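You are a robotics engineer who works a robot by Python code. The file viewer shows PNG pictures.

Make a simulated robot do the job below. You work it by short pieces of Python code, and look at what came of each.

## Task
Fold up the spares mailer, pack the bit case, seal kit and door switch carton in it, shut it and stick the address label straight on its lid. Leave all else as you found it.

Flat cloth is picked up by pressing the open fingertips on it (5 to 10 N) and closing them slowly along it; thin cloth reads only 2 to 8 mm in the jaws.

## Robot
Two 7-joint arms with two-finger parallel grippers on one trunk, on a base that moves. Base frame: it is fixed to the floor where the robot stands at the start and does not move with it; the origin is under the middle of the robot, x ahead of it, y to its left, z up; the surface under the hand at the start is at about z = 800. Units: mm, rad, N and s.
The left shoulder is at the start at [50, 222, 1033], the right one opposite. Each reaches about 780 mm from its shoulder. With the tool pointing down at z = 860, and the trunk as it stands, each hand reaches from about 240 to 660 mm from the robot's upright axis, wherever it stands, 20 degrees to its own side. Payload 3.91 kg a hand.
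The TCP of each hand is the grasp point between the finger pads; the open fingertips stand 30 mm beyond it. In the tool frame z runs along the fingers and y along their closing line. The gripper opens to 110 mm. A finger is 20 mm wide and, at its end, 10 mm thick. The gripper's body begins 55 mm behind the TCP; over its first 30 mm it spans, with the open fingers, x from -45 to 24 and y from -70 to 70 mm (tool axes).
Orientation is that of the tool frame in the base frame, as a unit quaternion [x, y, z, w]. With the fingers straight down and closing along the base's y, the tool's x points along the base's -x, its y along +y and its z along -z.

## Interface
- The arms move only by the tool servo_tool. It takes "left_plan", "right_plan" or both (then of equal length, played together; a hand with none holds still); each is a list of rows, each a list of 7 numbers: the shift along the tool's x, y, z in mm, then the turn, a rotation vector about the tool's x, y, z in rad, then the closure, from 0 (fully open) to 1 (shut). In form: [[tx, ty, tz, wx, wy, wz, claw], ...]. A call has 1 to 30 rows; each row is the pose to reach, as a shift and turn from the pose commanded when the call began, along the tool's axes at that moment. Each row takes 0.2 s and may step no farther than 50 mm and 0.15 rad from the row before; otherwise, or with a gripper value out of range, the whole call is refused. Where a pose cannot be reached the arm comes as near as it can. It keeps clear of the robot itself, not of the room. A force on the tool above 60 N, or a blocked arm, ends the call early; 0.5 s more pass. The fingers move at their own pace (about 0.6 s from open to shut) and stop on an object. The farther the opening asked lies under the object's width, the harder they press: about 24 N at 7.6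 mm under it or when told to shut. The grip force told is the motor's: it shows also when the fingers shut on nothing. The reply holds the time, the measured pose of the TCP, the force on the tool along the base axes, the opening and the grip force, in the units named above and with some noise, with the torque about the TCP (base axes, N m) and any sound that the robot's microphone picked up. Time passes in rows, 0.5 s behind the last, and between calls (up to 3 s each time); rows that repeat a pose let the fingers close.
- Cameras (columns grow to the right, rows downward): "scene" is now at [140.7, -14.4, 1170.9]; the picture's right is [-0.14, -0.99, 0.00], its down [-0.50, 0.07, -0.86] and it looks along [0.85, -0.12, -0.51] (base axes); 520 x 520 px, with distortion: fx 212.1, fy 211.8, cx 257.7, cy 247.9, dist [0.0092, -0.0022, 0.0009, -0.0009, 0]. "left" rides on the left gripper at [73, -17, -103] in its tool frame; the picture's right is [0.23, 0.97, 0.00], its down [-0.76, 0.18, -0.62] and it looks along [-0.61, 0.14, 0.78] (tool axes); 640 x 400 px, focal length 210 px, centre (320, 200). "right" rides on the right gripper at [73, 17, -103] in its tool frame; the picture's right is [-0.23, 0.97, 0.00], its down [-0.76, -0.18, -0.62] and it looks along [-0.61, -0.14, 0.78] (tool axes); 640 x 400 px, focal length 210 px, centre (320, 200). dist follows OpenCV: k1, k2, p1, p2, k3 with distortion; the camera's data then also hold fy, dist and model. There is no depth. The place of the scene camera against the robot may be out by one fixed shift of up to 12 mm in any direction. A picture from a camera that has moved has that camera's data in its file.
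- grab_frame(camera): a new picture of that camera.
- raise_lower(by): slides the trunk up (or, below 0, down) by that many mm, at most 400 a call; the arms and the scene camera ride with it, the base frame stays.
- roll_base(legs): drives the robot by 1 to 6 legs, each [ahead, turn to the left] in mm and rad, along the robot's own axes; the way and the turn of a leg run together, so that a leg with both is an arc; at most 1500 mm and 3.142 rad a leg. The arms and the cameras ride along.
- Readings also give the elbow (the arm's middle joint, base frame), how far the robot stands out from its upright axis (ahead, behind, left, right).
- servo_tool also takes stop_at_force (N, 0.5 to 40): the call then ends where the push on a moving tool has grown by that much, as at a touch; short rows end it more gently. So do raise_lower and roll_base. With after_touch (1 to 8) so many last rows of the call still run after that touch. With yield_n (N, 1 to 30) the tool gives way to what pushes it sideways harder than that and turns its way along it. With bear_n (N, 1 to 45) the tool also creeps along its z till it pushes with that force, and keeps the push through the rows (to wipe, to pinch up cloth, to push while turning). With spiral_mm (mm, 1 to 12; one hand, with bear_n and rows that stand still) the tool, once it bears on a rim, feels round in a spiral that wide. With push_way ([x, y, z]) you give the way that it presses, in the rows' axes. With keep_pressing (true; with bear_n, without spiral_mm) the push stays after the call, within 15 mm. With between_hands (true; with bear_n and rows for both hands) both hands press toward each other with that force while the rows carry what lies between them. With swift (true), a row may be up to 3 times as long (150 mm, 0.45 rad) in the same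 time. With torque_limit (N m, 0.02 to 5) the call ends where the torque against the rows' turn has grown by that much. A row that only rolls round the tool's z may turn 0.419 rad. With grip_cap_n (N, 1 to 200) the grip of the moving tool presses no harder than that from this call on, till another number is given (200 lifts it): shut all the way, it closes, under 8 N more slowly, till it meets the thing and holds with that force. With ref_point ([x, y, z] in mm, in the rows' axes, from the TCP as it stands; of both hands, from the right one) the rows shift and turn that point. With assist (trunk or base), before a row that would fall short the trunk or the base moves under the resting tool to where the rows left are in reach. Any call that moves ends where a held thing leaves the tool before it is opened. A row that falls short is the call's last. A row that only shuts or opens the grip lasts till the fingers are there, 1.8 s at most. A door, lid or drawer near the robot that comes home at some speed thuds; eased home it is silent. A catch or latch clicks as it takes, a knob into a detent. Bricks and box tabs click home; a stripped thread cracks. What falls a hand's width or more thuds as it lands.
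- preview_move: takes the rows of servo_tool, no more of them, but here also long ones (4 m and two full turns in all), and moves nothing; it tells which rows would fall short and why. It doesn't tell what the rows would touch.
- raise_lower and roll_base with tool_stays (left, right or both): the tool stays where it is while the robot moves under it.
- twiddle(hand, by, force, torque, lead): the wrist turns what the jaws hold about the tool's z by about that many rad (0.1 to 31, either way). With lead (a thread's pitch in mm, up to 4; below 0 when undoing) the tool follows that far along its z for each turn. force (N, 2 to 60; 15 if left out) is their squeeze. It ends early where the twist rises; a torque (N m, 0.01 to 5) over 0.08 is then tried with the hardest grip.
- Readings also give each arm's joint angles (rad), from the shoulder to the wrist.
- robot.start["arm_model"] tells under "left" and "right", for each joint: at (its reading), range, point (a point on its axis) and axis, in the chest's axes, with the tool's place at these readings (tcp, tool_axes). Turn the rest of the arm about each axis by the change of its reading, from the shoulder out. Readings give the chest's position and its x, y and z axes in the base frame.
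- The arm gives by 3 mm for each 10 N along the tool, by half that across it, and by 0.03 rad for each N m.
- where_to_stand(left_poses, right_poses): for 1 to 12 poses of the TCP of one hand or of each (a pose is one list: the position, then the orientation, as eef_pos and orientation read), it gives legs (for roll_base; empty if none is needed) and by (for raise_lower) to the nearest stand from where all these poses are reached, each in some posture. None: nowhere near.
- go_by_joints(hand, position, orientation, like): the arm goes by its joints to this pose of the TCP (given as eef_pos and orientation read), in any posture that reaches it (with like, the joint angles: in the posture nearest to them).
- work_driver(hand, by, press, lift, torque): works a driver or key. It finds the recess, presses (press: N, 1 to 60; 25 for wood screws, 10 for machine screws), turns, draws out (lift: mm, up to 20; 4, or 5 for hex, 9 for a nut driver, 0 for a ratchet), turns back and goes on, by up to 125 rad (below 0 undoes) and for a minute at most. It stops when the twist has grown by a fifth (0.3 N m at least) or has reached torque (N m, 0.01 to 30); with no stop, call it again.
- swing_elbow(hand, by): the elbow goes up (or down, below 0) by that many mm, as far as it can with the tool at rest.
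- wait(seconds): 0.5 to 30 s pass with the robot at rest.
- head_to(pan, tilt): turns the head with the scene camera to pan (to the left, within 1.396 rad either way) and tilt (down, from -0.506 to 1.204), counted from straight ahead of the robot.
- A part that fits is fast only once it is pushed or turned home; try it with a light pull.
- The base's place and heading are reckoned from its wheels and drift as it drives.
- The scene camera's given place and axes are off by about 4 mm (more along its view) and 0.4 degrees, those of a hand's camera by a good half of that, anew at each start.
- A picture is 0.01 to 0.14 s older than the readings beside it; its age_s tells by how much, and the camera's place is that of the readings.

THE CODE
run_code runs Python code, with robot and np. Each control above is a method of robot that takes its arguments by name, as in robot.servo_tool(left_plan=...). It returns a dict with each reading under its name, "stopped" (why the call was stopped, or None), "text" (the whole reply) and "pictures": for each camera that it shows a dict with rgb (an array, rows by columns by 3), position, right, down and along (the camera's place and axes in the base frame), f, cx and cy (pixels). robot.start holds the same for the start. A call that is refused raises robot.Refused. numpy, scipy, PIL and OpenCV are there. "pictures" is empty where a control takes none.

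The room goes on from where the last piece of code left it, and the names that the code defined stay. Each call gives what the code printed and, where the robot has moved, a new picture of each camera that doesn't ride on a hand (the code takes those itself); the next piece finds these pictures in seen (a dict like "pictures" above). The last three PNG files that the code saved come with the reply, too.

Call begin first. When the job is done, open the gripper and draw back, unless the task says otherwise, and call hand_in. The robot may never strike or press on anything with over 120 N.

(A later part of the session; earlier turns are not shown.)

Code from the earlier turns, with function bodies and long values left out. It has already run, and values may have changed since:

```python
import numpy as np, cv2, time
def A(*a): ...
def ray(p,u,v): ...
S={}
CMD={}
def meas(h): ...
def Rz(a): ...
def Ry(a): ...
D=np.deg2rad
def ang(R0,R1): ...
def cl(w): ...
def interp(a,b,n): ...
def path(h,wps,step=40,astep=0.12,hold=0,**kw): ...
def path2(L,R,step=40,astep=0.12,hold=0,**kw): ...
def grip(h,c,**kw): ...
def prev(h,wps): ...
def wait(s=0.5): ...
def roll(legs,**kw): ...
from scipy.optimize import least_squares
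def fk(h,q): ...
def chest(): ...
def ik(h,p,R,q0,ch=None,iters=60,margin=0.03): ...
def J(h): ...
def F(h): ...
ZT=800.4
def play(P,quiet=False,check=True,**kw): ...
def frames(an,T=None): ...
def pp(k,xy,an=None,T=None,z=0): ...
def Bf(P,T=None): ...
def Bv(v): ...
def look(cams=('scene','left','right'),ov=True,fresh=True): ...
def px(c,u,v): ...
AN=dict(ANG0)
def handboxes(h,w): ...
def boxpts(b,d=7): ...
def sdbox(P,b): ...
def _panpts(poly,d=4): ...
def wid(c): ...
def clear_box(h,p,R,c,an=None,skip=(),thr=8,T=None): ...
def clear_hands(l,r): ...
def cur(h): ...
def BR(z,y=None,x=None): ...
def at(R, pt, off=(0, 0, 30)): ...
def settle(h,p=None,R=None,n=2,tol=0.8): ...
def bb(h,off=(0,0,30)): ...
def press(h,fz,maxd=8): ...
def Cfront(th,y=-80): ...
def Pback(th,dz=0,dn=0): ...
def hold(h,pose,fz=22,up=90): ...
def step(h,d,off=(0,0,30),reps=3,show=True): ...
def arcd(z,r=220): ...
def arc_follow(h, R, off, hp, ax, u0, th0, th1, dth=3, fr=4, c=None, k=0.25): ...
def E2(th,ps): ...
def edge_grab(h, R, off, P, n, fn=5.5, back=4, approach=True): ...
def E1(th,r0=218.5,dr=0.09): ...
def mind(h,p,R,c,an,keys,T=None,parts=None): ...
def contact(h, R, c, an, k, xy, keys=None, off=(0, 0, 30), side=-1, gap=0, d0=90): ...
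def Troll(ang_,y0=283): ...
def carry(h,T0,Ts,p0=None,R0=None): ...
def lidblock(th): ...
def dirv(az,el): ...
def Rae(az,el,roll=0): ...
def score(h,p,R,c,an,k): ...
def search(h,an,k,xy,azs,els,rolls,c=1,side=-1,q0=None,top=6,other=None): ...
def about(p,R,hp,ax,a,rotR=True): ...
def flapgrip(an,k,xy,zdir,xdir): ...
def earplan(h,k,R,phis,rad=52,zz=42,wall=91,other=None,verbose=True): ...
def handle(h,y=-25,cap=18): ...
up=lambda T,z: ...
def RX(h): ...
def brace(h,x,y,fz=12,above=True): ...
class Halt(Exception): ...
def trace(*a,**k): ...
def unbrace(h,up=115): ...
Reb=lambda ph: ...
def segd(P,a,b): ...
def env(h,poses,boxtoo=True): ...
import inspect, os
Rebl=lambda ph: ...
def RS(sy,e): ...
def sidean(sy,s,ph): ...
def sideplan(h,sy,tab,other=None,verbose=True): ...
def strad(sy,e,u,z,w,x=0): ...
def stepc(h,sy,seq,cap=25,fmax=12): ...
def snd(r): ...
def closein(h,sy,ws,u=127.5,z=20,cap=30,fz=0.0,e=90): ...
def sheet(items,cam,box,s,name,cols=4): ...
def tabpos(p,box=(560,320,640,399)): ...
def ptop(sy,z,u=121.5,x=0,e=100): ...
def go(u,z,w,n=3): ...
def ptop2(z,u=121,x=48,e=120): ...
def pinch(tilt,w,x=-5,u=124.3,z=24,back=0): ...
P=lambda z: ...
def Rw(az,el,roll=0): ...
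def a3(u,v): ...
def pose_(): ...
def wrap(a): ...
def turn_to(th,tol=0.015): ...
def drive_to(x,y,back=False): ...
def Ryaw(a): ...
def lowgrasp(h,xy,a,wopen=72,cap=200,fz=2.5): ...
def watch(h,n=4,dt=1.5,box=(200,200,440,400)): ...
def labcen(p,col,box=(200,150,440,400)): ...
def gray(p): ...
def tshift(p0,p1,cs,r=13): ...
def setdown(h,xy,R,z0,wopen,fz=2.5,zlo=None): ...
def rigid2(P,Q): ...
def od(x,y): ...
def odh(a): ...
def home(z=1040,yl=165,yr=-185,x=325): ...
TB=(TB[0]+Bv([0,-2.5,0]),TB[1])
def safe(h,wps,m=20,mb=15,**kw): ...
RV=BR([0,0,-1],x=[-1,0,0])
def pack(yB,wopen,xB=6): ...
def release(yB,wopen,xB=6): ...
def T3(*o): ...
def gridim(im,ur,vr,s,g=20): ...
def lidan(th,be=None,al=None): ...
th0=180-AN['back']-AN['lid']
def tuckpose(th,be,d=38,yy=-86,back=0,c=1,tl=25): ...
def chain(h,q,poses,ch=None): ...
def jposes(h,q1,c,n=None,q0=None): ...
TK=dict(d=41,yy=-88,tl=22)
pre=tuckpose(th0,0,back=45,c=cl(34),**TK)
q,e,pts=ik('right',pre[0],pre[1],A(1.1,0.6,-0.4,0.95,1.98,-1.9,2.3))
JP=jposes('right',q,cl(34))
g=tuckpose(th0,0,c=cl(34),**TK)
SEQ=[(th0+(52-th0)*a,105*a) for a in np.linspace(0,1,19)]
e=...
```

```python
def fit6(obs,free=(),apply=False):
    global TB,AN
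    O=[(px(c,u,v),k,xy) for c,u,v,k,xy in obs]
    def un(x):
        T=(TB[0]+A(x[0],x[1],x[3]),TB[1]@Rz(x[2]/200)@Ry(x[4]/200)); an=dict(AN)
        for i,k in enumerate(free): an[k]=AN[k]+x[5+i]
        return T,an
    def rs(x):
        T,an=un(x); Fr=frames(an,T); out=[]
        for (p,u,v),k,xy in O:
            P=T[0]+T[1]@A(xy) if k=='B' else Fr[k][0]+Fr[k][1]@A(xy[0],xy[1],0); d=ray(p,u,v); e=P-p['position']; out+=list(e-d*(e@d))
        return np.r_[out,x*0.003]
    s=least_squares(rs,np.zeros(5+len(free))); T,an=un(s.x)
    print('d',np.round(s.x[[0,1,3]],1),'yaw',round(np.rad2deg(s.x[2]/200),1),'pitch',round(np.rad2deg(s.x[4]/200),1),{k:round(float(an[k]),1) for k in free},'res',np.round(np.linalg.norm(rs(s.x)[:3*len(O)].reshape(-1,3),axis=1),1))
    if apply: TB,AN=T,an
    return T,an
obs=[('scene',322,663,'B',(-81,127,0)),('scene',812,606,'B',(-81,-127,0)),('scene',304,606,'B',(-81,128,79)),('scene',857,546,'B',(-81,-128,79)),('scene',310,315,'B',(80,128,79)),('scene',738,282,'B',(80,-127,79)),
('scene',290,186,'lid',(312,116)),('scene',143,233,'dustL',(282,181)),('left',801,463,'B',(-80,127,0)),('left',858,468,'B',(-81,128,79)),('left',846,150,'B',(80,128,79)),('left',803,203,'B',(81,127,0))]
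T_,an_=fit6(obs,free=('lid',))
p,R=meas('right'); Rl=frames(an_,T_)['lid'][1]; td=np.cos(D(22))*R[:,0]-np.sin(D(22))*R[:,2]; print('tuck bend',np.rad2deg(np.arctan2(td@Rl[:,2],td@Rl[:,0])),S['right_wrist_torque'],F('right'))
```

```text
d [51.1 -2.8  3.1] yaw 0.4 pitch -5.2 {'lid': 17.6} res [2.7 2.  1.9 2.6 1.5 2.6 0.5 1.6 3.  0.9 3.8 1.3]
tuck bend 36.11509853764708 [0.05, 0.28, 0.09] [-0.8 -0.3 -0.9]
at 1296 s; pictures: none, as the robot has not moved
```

```python
TB=(A(T_[0][0],T_[0][1],ZT),Rz(np.arctan2(T_[1][1,0],T_[1][0,0])))
g=tuckpose(78,14,**TK); print(np.round(Bf(CMD['right'][0])),np.round(Bf(g[0])),ang(g[1],CMD['right'][1]))
try: trace('right',interp(cur('right'),g,5),reps=0,fmax=8,other=False)
except Halt as e: print('halt',e)
AN.update(lidan(78,14)); print(S['right_wrist_torque']); look(('scene','left'))
```

```text
[ -35. -115.  260.] [  25. -116.  277.] 0.5890907390599999
R ptB=[-14.8 -87.8 256.4] FB=[ 1.1 -0.4 -0.3] w=2.1  
R ptB=[ -2.1 -86.3 258.7] FB=[ 0.3  1.1 -0.4] w=2.1  
R ptB=[  7.6 -86.4 261.5] FB=[ 0.8  0.  -1.3] w=2.1  
R ptB=[ 18.2 -85.9 263.2] FB=[ 0.3 -1.2 -0.5] w=2.1  
R ptB=[ 27.6 -85.9 266.8] FB=[ 0.1 -0.5  1.7] w=2.1  
[0.08, -0.1, 0.02]
at 1300 s; pictures: scene, scene_.png, left_.png
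```

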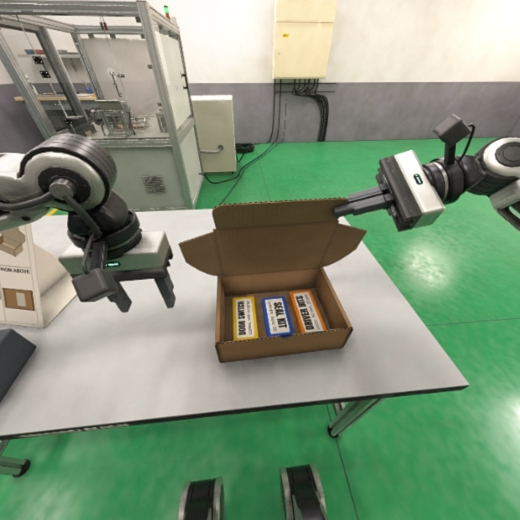

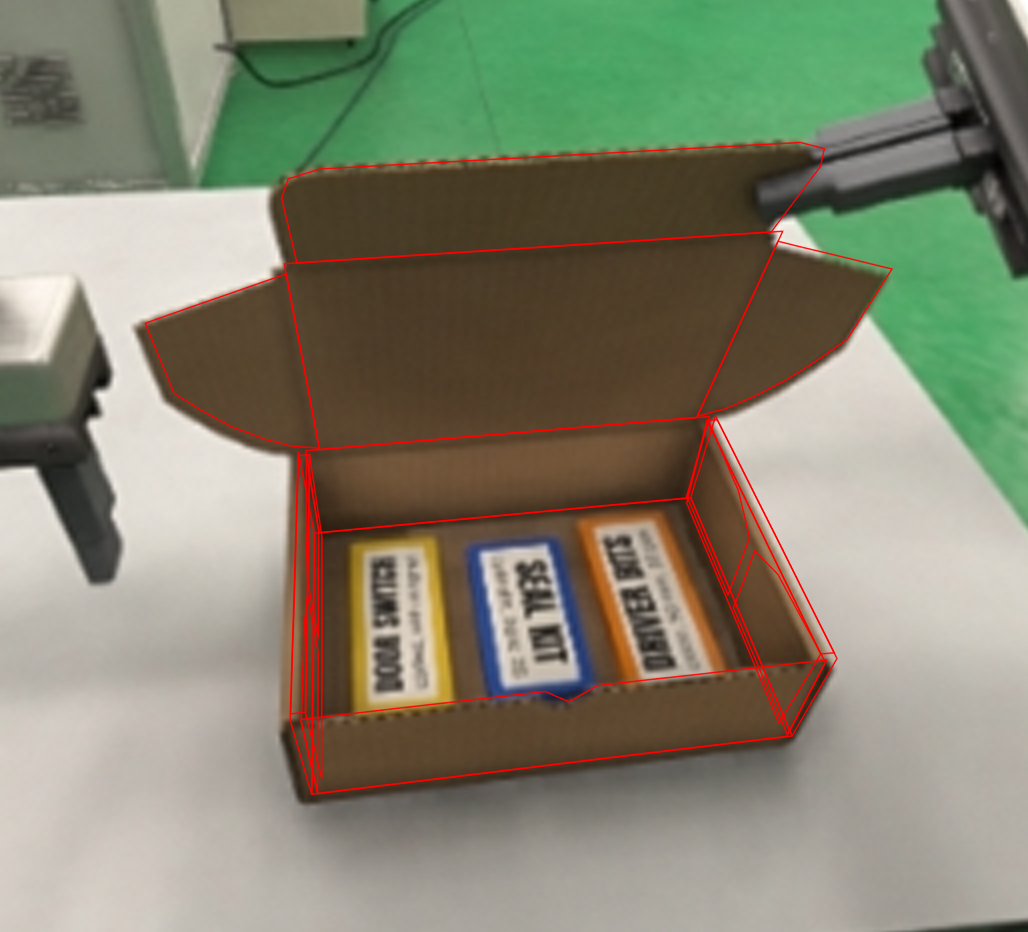

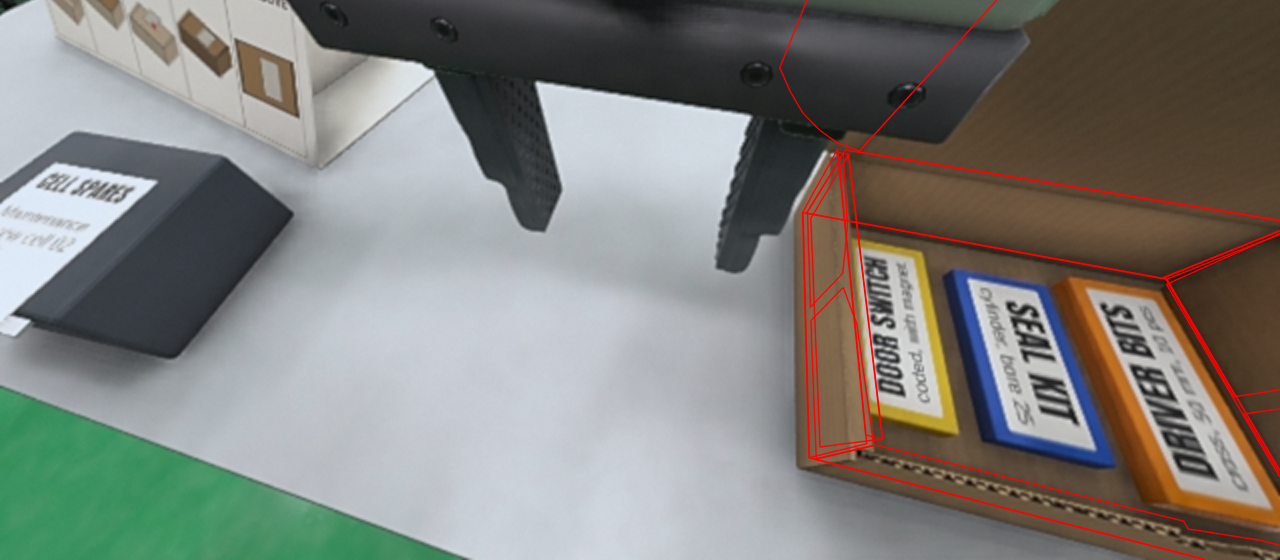

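```python
def refit(obs,free=()):
    global TB
    T,an=fit6(obs,free,apply=True); TB=(A(T[0][0],T[0][1],ZT),Rz(np.arctan2(T[1][1,0],T[1][0,0]))); print(np.round(TB[0],1),round(np.rad2deg(np.arctan2(T[1][1,0],T[1][0,0])),2))
refit([('scene',301,801,'B',(-81,127,0)),('scene',792,740,'B',(-81,-127,0)),('scene',283,728,'B',(-81,128,79)),('scene',835,668,'B',(-81,-128,79)),('scene',292,456,'B',(80,128,79)),
('scene',275,270,'lid',(312,116)),('scene',135,327,'dustL',(282,181)),('left',797,469,'B',(-80,127,0)),('left',854,461,'B',(-81,128,79)),('left',838,152,'B',(80,128,79)),('left',796,216,'B',(81,127,0))],free=('lid',))
thn=180-AN['back']-AN['lid']
Lp=pinch(33,30,x=-15,u=124,z=36); Lpre=pinch(33,30,x=-15,u=124,z=36); Lpre=(Lpre[0]+A(0,0,65),Lpre[1],Lpre[2])
print(thn,[clear_box('left',*Lp,an=lidan(76,b),skip=('sideL','stripL','innerL','earFL','earBL'),thr=25) for b in (14,70,105)],clear_box('left',*Lpre,thr=15),clear_hands(Lp,tuckpose(76,105,**TK)))
print(prev('left',[Lpre,Lp]),prev('right',[tuckpose(76,b,**TK) for b in (30,60,90,105)]))
```

```text
d [-3.   2.1 -0.3] yaw 0.1 pitch -0.7 {'lid': 10.1} res [2.6 2.5 2.3 3.  1.3 0.8 1.1 3.3 2.2 3.8 1.6]
[ 570.  -675.3  800.4] -2.27
79.40526946753583 [{'front:fin-': 20.4, 'front:body': 16.3}, {'front:fin-': 20.4, 'front:body': 16.3}, {'front:fin-': 20.4, 'front:body': 16.3}] {} (149.0, 'body/tip-')
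every row is in reach every row is in reach
at 1300 s; pictures: scene
```

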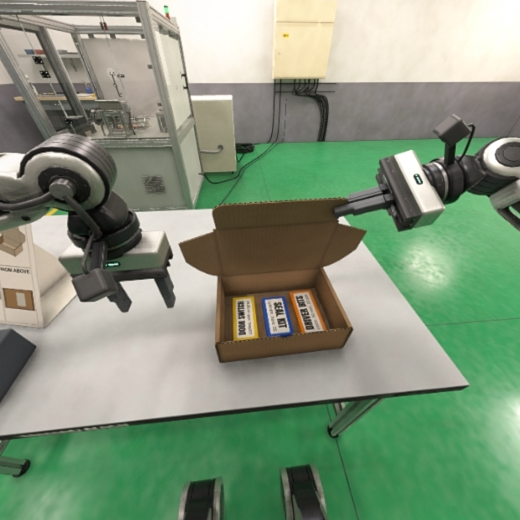

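```python
Lp=pinch(33,30,x=-15,u=124,z=46)
path('left',[(Lpre[0]+Bv([0,30,10]),Lpre[1],Lpre[2]),Lpre,Lp],step=25,quiet=True); settle('left')
r=play({'left':[(Lp[0],Lp[1],cl(4.5))]*4},quiet=True,check=False); print(bb('left'),S['left_finger_force'],snd(r))
TK0=cur('right')
try:
    for b in (24,34,44,54,64,74,84,92,99,105):
        trace('right',[tuckpose(78,b,**TK)],reps=0,fmax=9); print('   T',np.round(A(S['right_wrist_torque'])@TB[1],2))
    AN.update(lidan(78,105))
except Halt as e: print('halt',e)
look(('scene','left'))
```

```text
L ptB=[-13.3 125.6  45.7] FB=[-0.1 -0.1 -0.4] w=8.9 15.5 []
R ptB=[ 23.3 -86.7 264.1] FB=[-1.3 -2.   0.6] w=2.1 | o [-0.8  0.5 -0.3] 
   T [0.12 0.03 0.03]
R ptB=[ 17.9 -87.  259.6] FB=[-0.6  1.3 -1.4] w=2.1 | o [0.1 0.  0.1] 
   T [-0.06  0.28 -0.02]
R ptB=[ 13.7 -86.4 256. ] FB=[-0.6  0.4 -1.4] w=1.9 | o [0.8 0.7 0.7] 
   T [-0.01  0.31  0.21]
R ptB=[ 13.  -85.7 250.1] FB=[-1.1 -0.2 -0.8] w=1.9 | o [ 0.6 -0.4 -0.3] 
   T [-0.04  0.39  0.34]
R ptB=[  9.4 -87.6 241.4] FB=[-1.4 -0.5 -1.1] w=1.9 | o [1.2 0.8 0.8] 
   T [-0.    0.33  0.26]
R ptB=[  8.1 -86.2 235.8] FB=[-2.8 -2.5 -0.2] w=1.9 | o [1.5 1.3 0.2] 
   T [-0.05  0.26  0.27]
R ptB=[  7.8 -86.9 228.6] FB=[-1.2 -2.2 -0.2] w=2.1 | o [1.6 1.4 0.1] 
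   T [0.   0.23 0.19]
R ptB=[  7.6 -87.  223.4] FB=[-0.9 -0.7 -0.3] w=2.1 | o [1.3 1.8 0.3] 
   T [-0.04  0.14  0.24]
R ptB=[ 10.9 -87.5 217.8] FB=[-0.6  0.5 -0.7] w=2.1 | o [-0.   0.5  0.6] 
   T [0.03 0.23 0.03]
R ptB=[ 11.8 -86.3 215.1] FB=[-0.4 -0.  -1.1] w=2.1 | o [0.2 0.9 0.9] 
   T [-0.01  0.27  0.09]
at 1314 s; pictures: scene, scene_.png, left_.png
```

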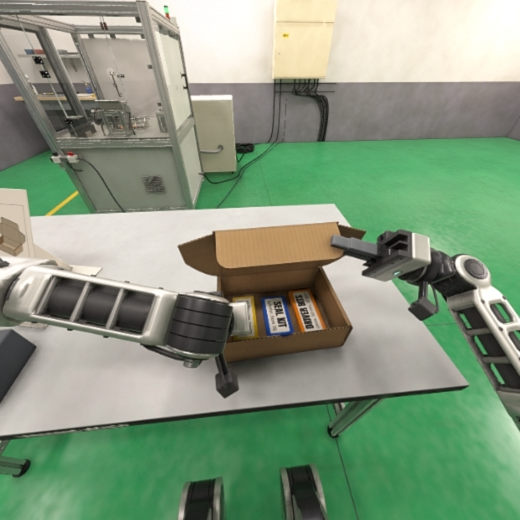

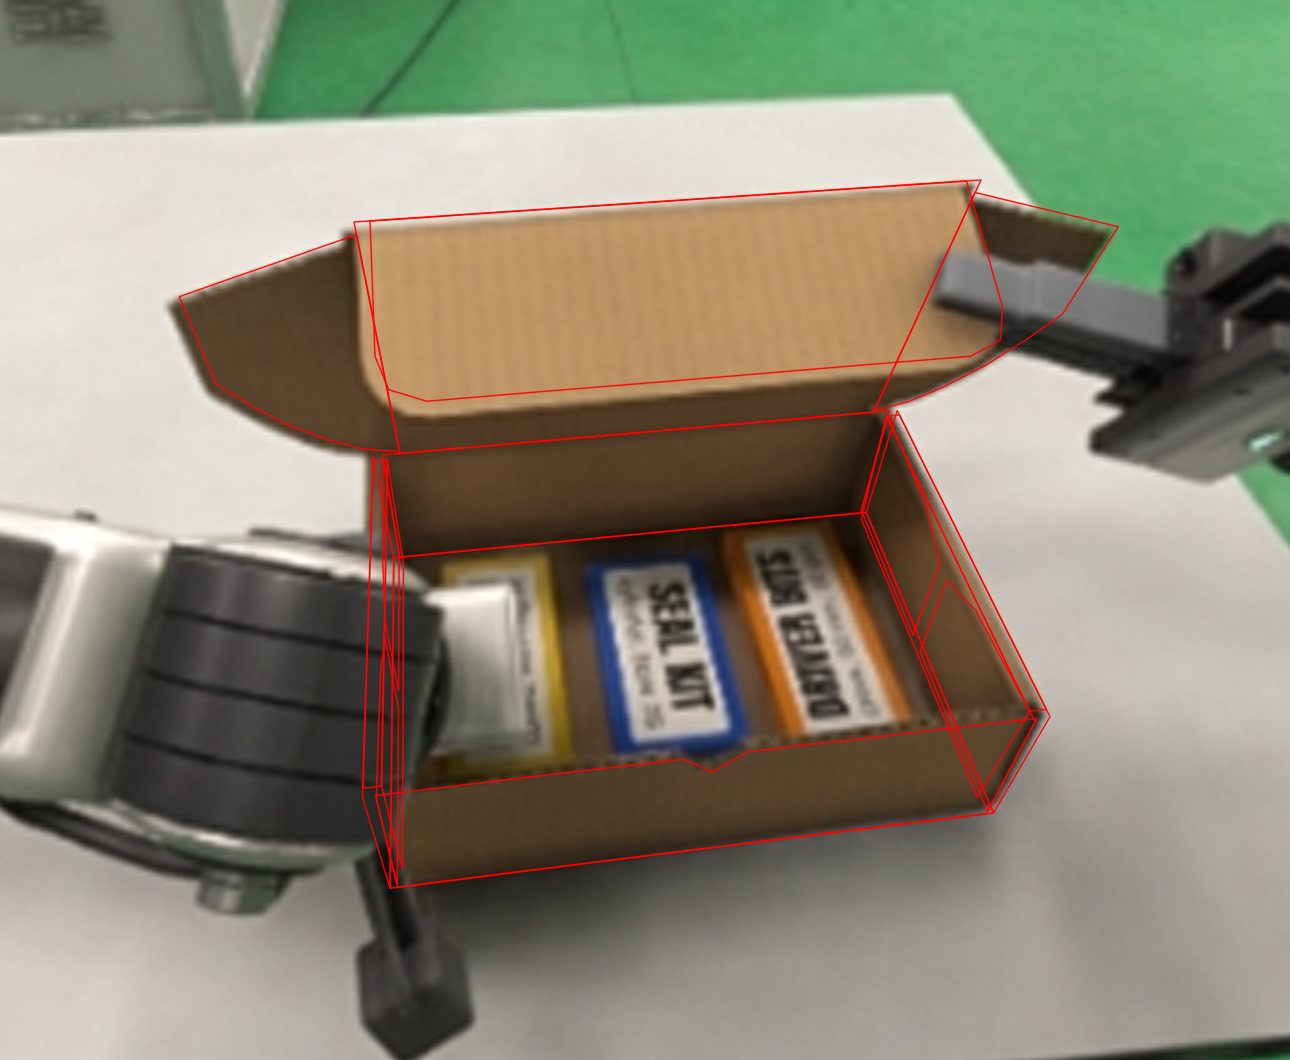

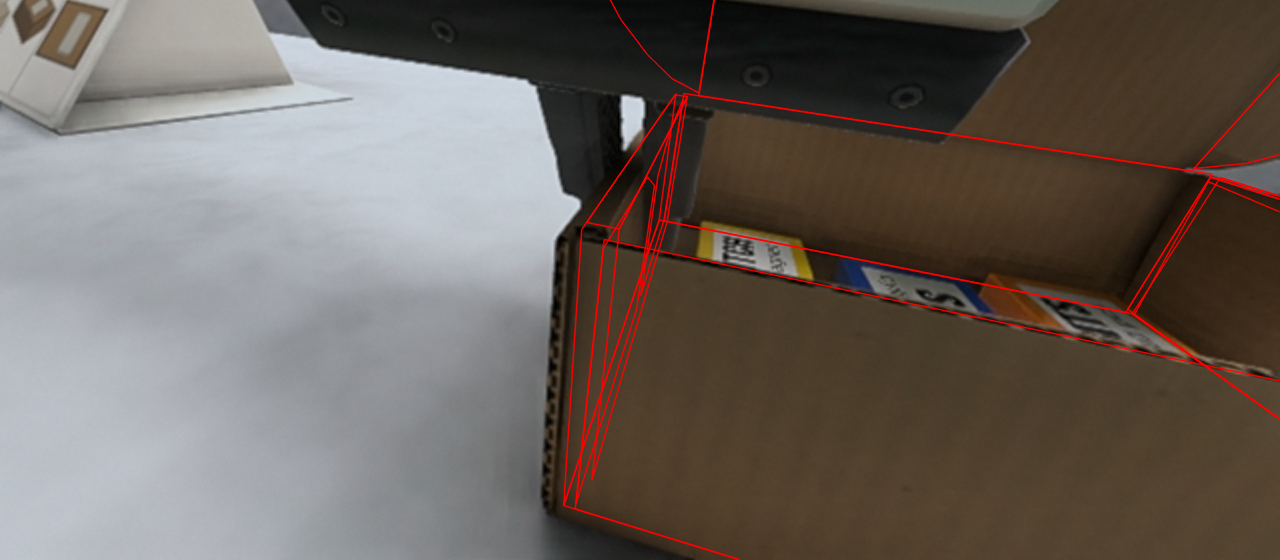

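```python
def tq(h='right',n=2):
    Ts=[];Fs=[]
    for i in range(n): wait(0.5); Ts.append(A(S[h+'_wrist_torque'])); Fs.append(F(h))
    return np.mean(Ts,0),np.mean(Fs,0)
def crease_torques(th,be):
    T,Fv=tq(); p=meas('right')[0]; an=lidan(th,be)
    return [round(float((T+np.cross((p-c)/1000,Fv))@TB[1][:,1]),3) for c in (pp('lid',(312,0),an),pp('lid',(156,0),an))]
print(105,crease_torques(78,105))
for b in (97,90,83,76):
    play({'right':interp(cur('right'),tuckpose(78,b,**TK),2)},quiet=True,check=False); t=crease_torques(78,b); print(b,t)
    if t[0]<0.02: break
bnow=b
```

```text
105 [0.166, 0.028]
97 [0.085, 0.086]
90 [0.076, 0.168]
83 [0.07, 0.022]
76 [0.067, 0.205]
at 1323 s; pictures: scene
```

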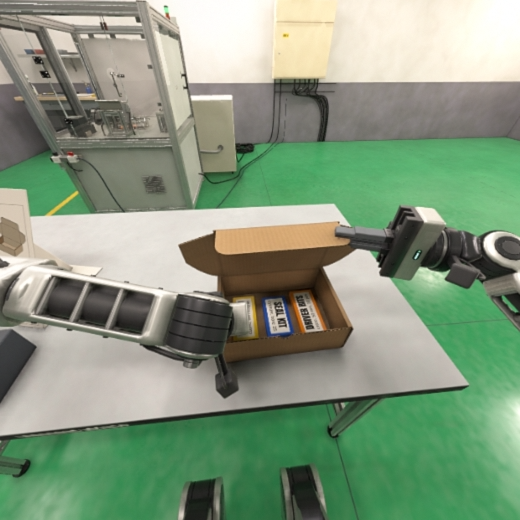

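```python
r=play({'left':[(CMD['left'][0],CMD['left'][1],cl(28))]*3},quiet=True,check=False); print(snd(r))
path('left',[(CMD['left'][0]+A(0,0,55),None),(at(RV,[-60,290,150]),RV,cl(40))],quiet=True)
Pp=[tuckpose(t,74,**TK) for t in (73,68,63,58,53,48)]
print(prev('right',Pp),{k:v for k,v in clear_box('right',*Pp[-1],an=lidan(48,74),thr=14).items() if not k.startswith(('tuck:tip','tuck:fin'))},clear_box('left',*cur('left'),an=lidan(48,74),thr=25))
try:
    trace('right',Pp,reps=0,fmax=7,other=False); AN.update(lidan(48,74)); look(('scene',)); os.rename('scene_.png','a.png')
    trace('right',[tuckpose(t,72,**TK) for t in (56,64,72,78)],reps=0,fmax=7,other=False); AN.update(lidan(78,72)); print(crease_torques(78,72))
except Halt as e: print('halt',e)
look(('scene',))
```

```text
[]
every row is in reach {} {}
R ptB=[ -7.  -86.9 229. ] FB=[ 0.  -0.1 -0.4] w=2.1  
R ptB=[-18.9 -88.2 223. ] FB=[0.1 0.8 1.9] w=2.1  
R ptB=[-30.2 -88.5 212.7] FB=[0.2 0.1 3.7] w=2.1  
R ptB=[-41.6 -88.9 204.2] FB=[-0.2 -1.5  3.1] w=2.1  
R ptB=[-51.9 -89.  194. ] FB=[ 0.3 -3.3  3.9] w=2.1  
R ptB=[-62.3 -86.6 181.6] FB=[-0.5 -2.3  4.4] w=2.1  
R ptB=[-46.3 -86.5 200.8] FB=[-0.5  0.2  1.2] w=2.1  
R ptB=[-30.6 -87.1 217. ] FB=[ 1.   0.5 -0.4] w=2.1  
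R ptB=[ -9.5 -87.1 229.8] FB=[0.3 0.  0.2] w=2.1  
R ptB=[  6.4 -85.4 236.6] FB=[-1.2 -0.4 -0.9] w=2.1  
[0.048, 0.05]
at 1336 s; pictures: scene, a.png, scene_.png
```

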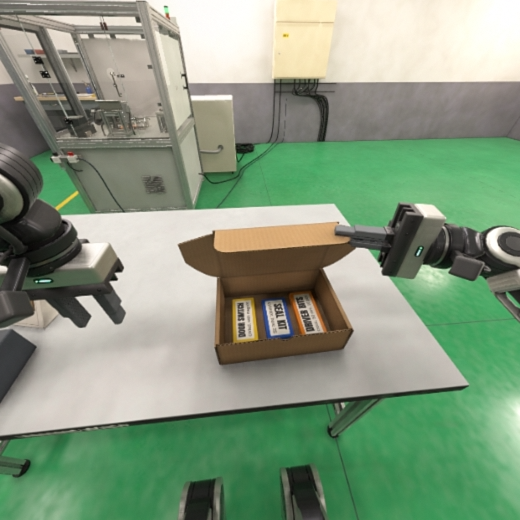

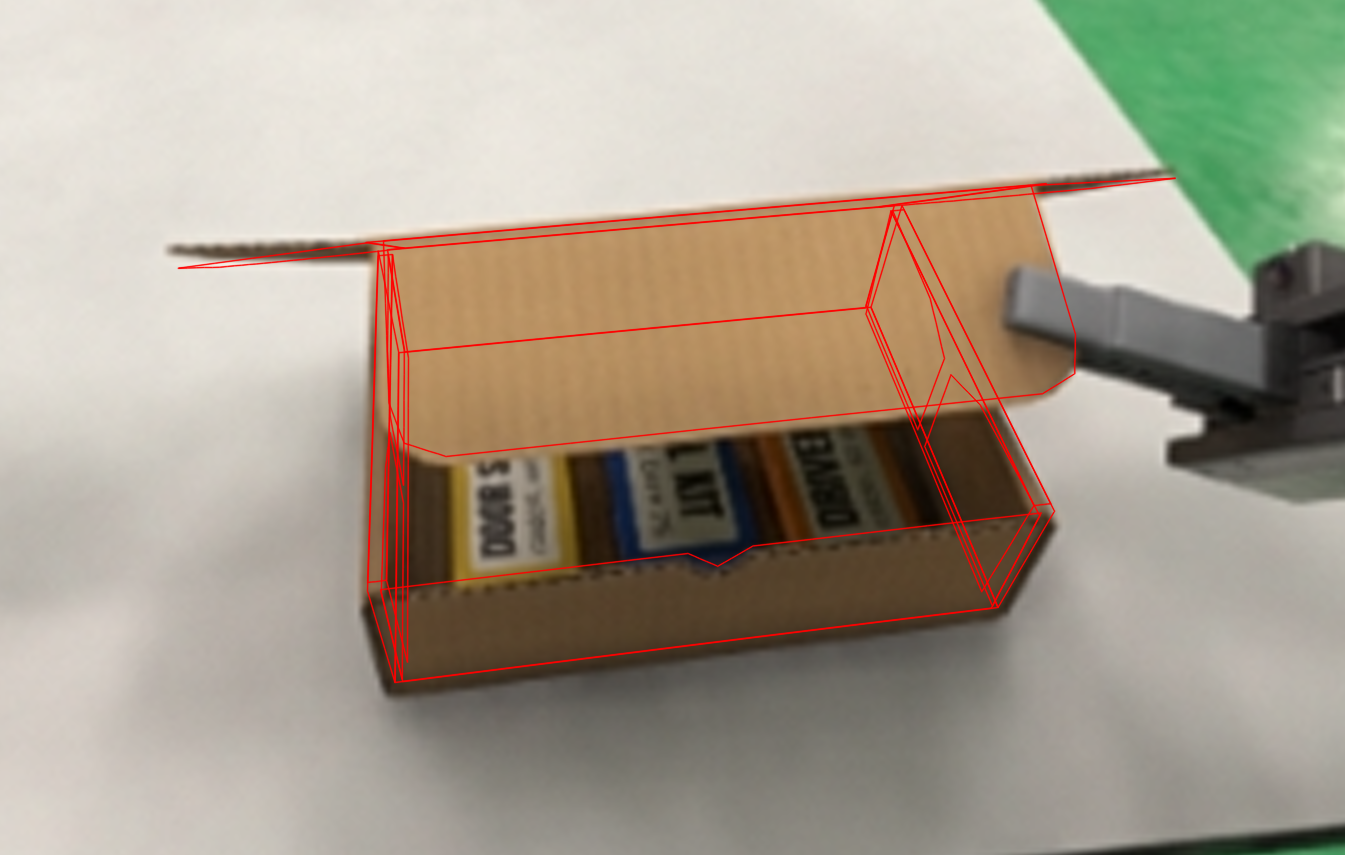

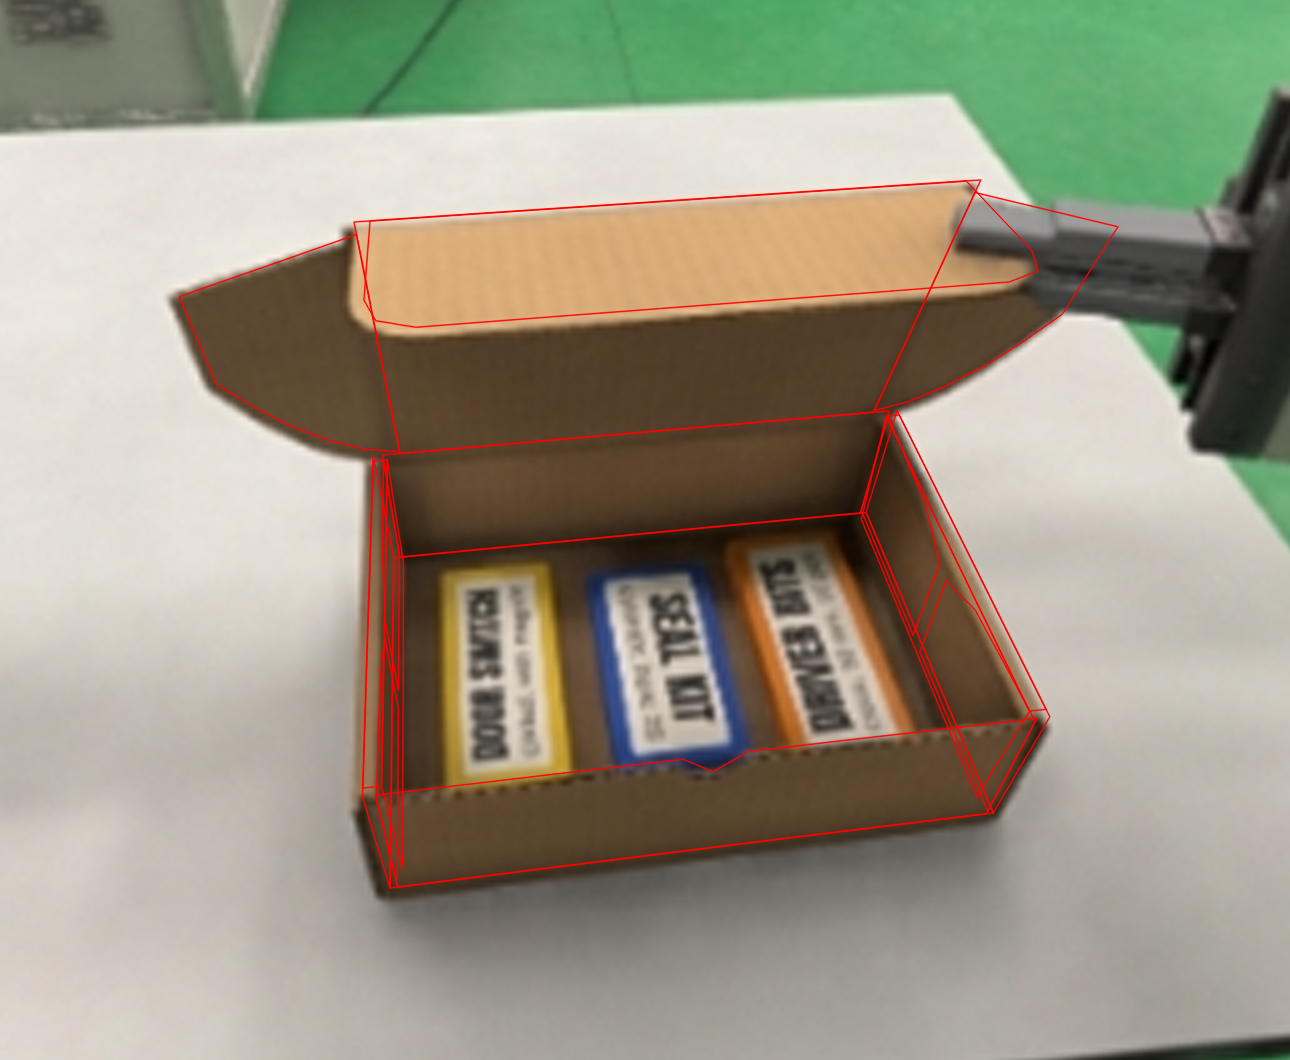

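```python
import time
look(('scene','left','right'))
```

```text
at 1336 s; pictures: scene, scene_.png, left_.png, right_.png
```

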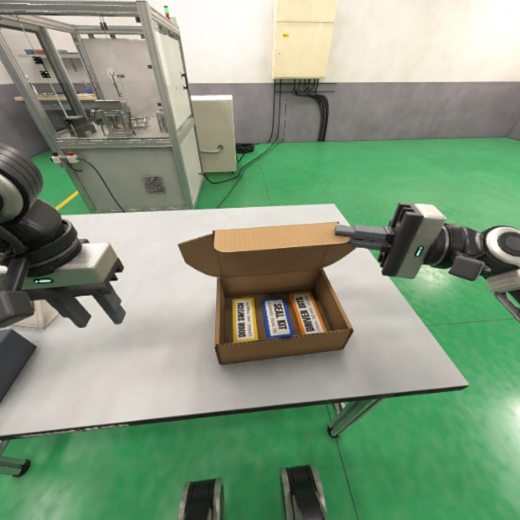

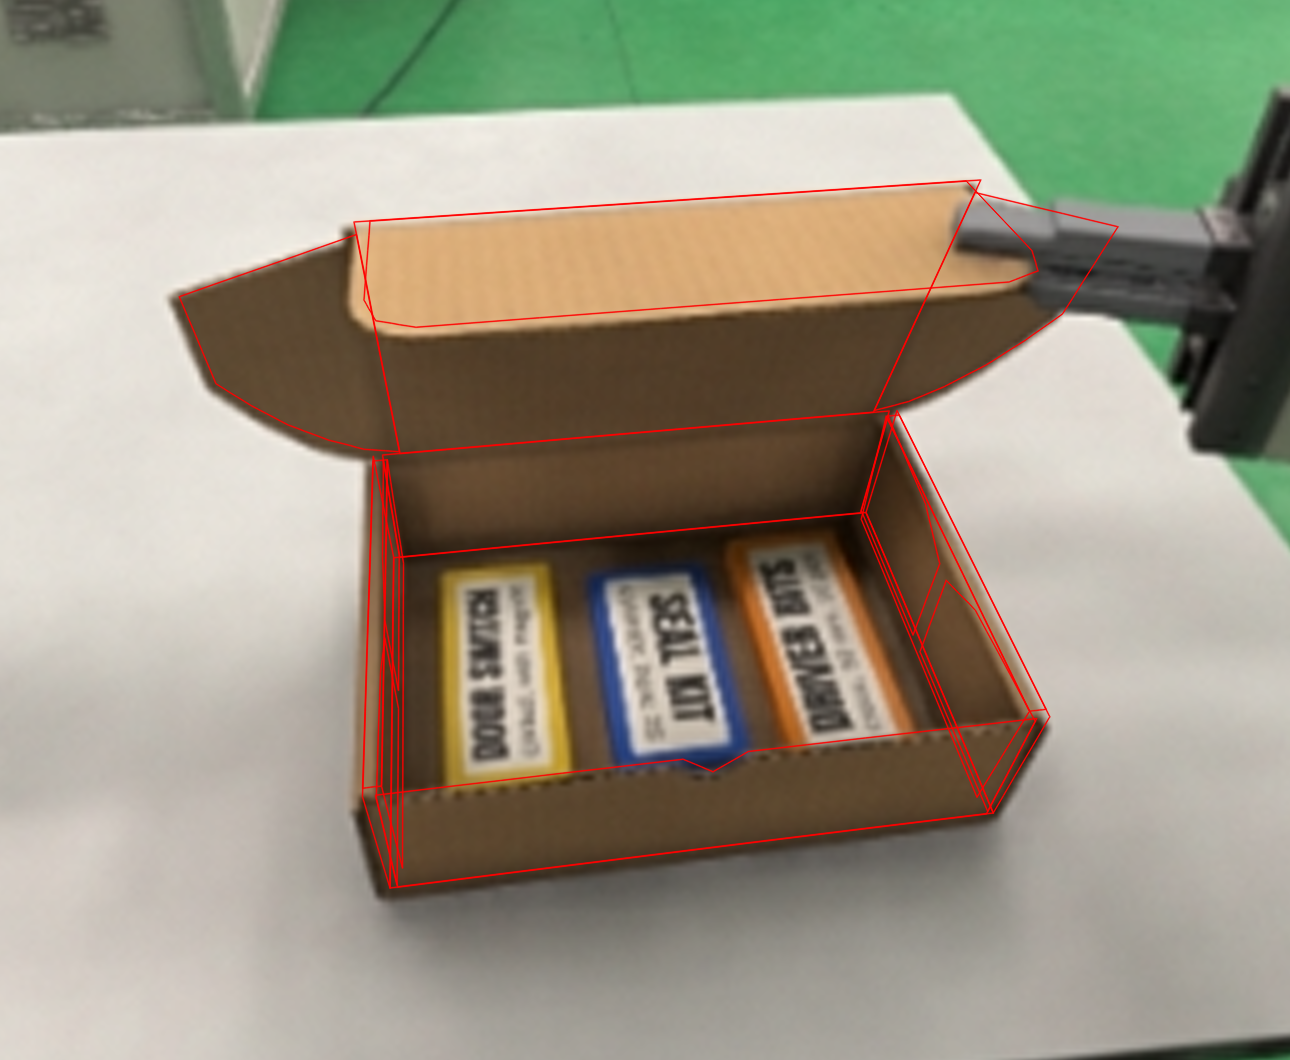

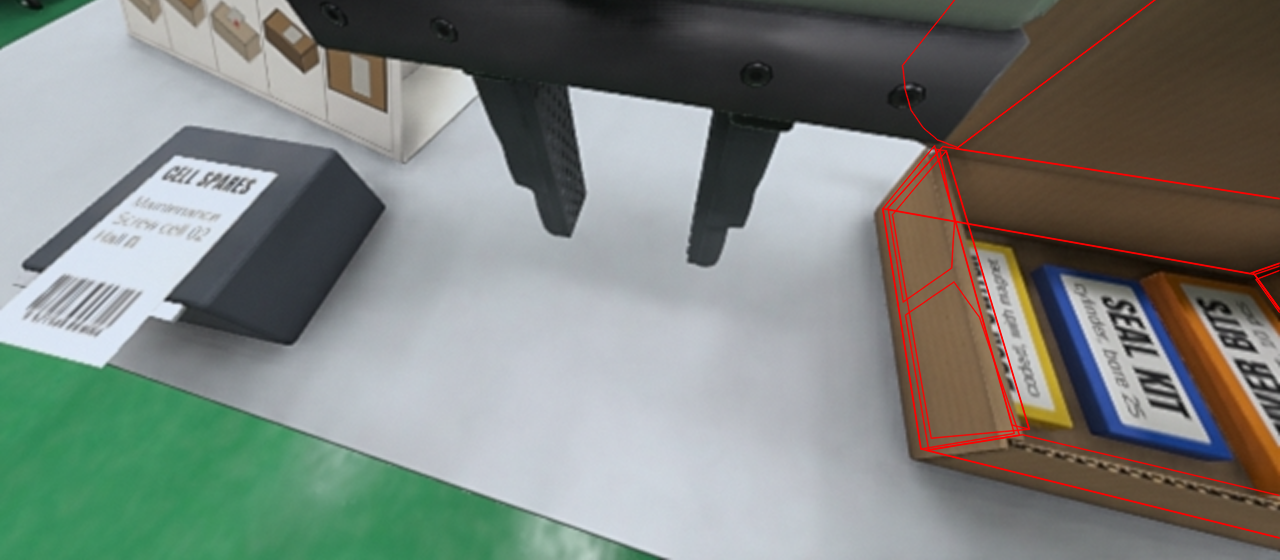

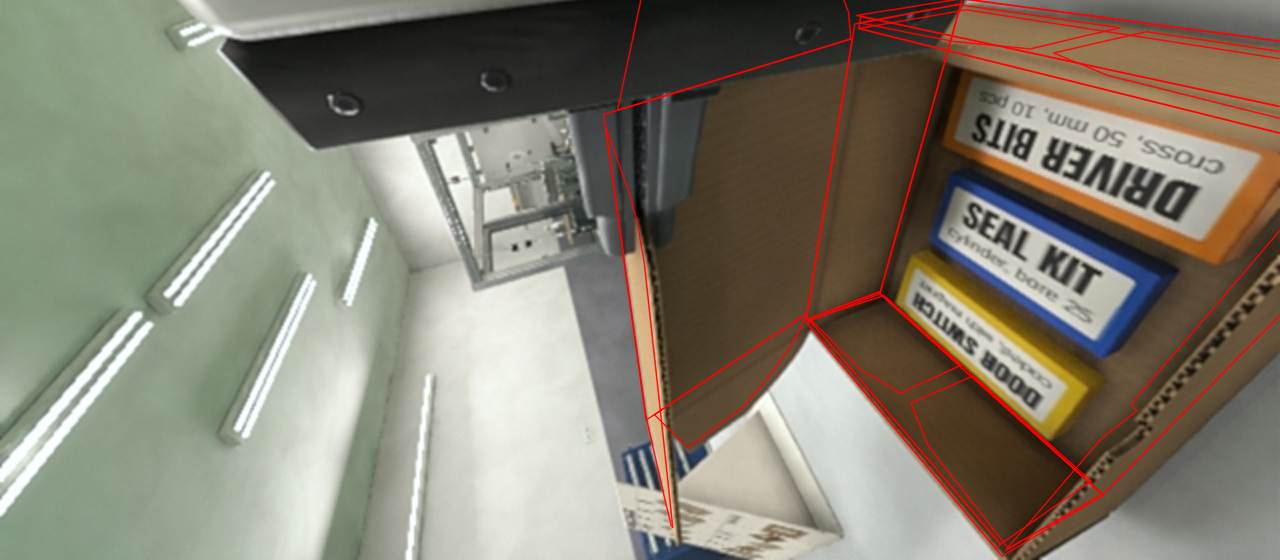

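```python
p,R,c=tuckpose(78,72,c=cl(34),**TK)
r=grip('right',cl(34))
r=path('right',[tuckpose(78,72,back=45,c=cl(34),**TK)],step=15,quiet=True,stop_at_force=6)
print(r['stopped'],snd(r))
r=path('right',[tuckpose(78,72,back=85,c=cl(34),**TK)],step=20,quiet=True)
look(('scene','left','right'),ov=False)
print(J('left').round(2),J('right').round(2),pose_(),chest())
```

```text
R p=[ 560.7 -788.2 1038.2] err=[-1.9  2.7  0. ] aerr=0.003 F=[1.0, 0.3, 0.1] T=[-0.02, 0.02, 0.0] w=34.2 g=0.1
None []
[ 1.53  1.02 -1.38  2.23 -1.49  1.71 -1.92] [-0.2   0.89  0.42  1.98  2.34 -1.18  0.52] [ 171.   -569.1    -0.06] (array([ 172.1, -568. , 1134.9]), array([[ 0.998,  0.059,  0.   ],
       [-0.059,  0.998,  0.   ],
       [ 0.   ,  0.   ,  1.   ]]))
at 1341 s; pictures: scene, scene_.png, left_.png, right_.png
```

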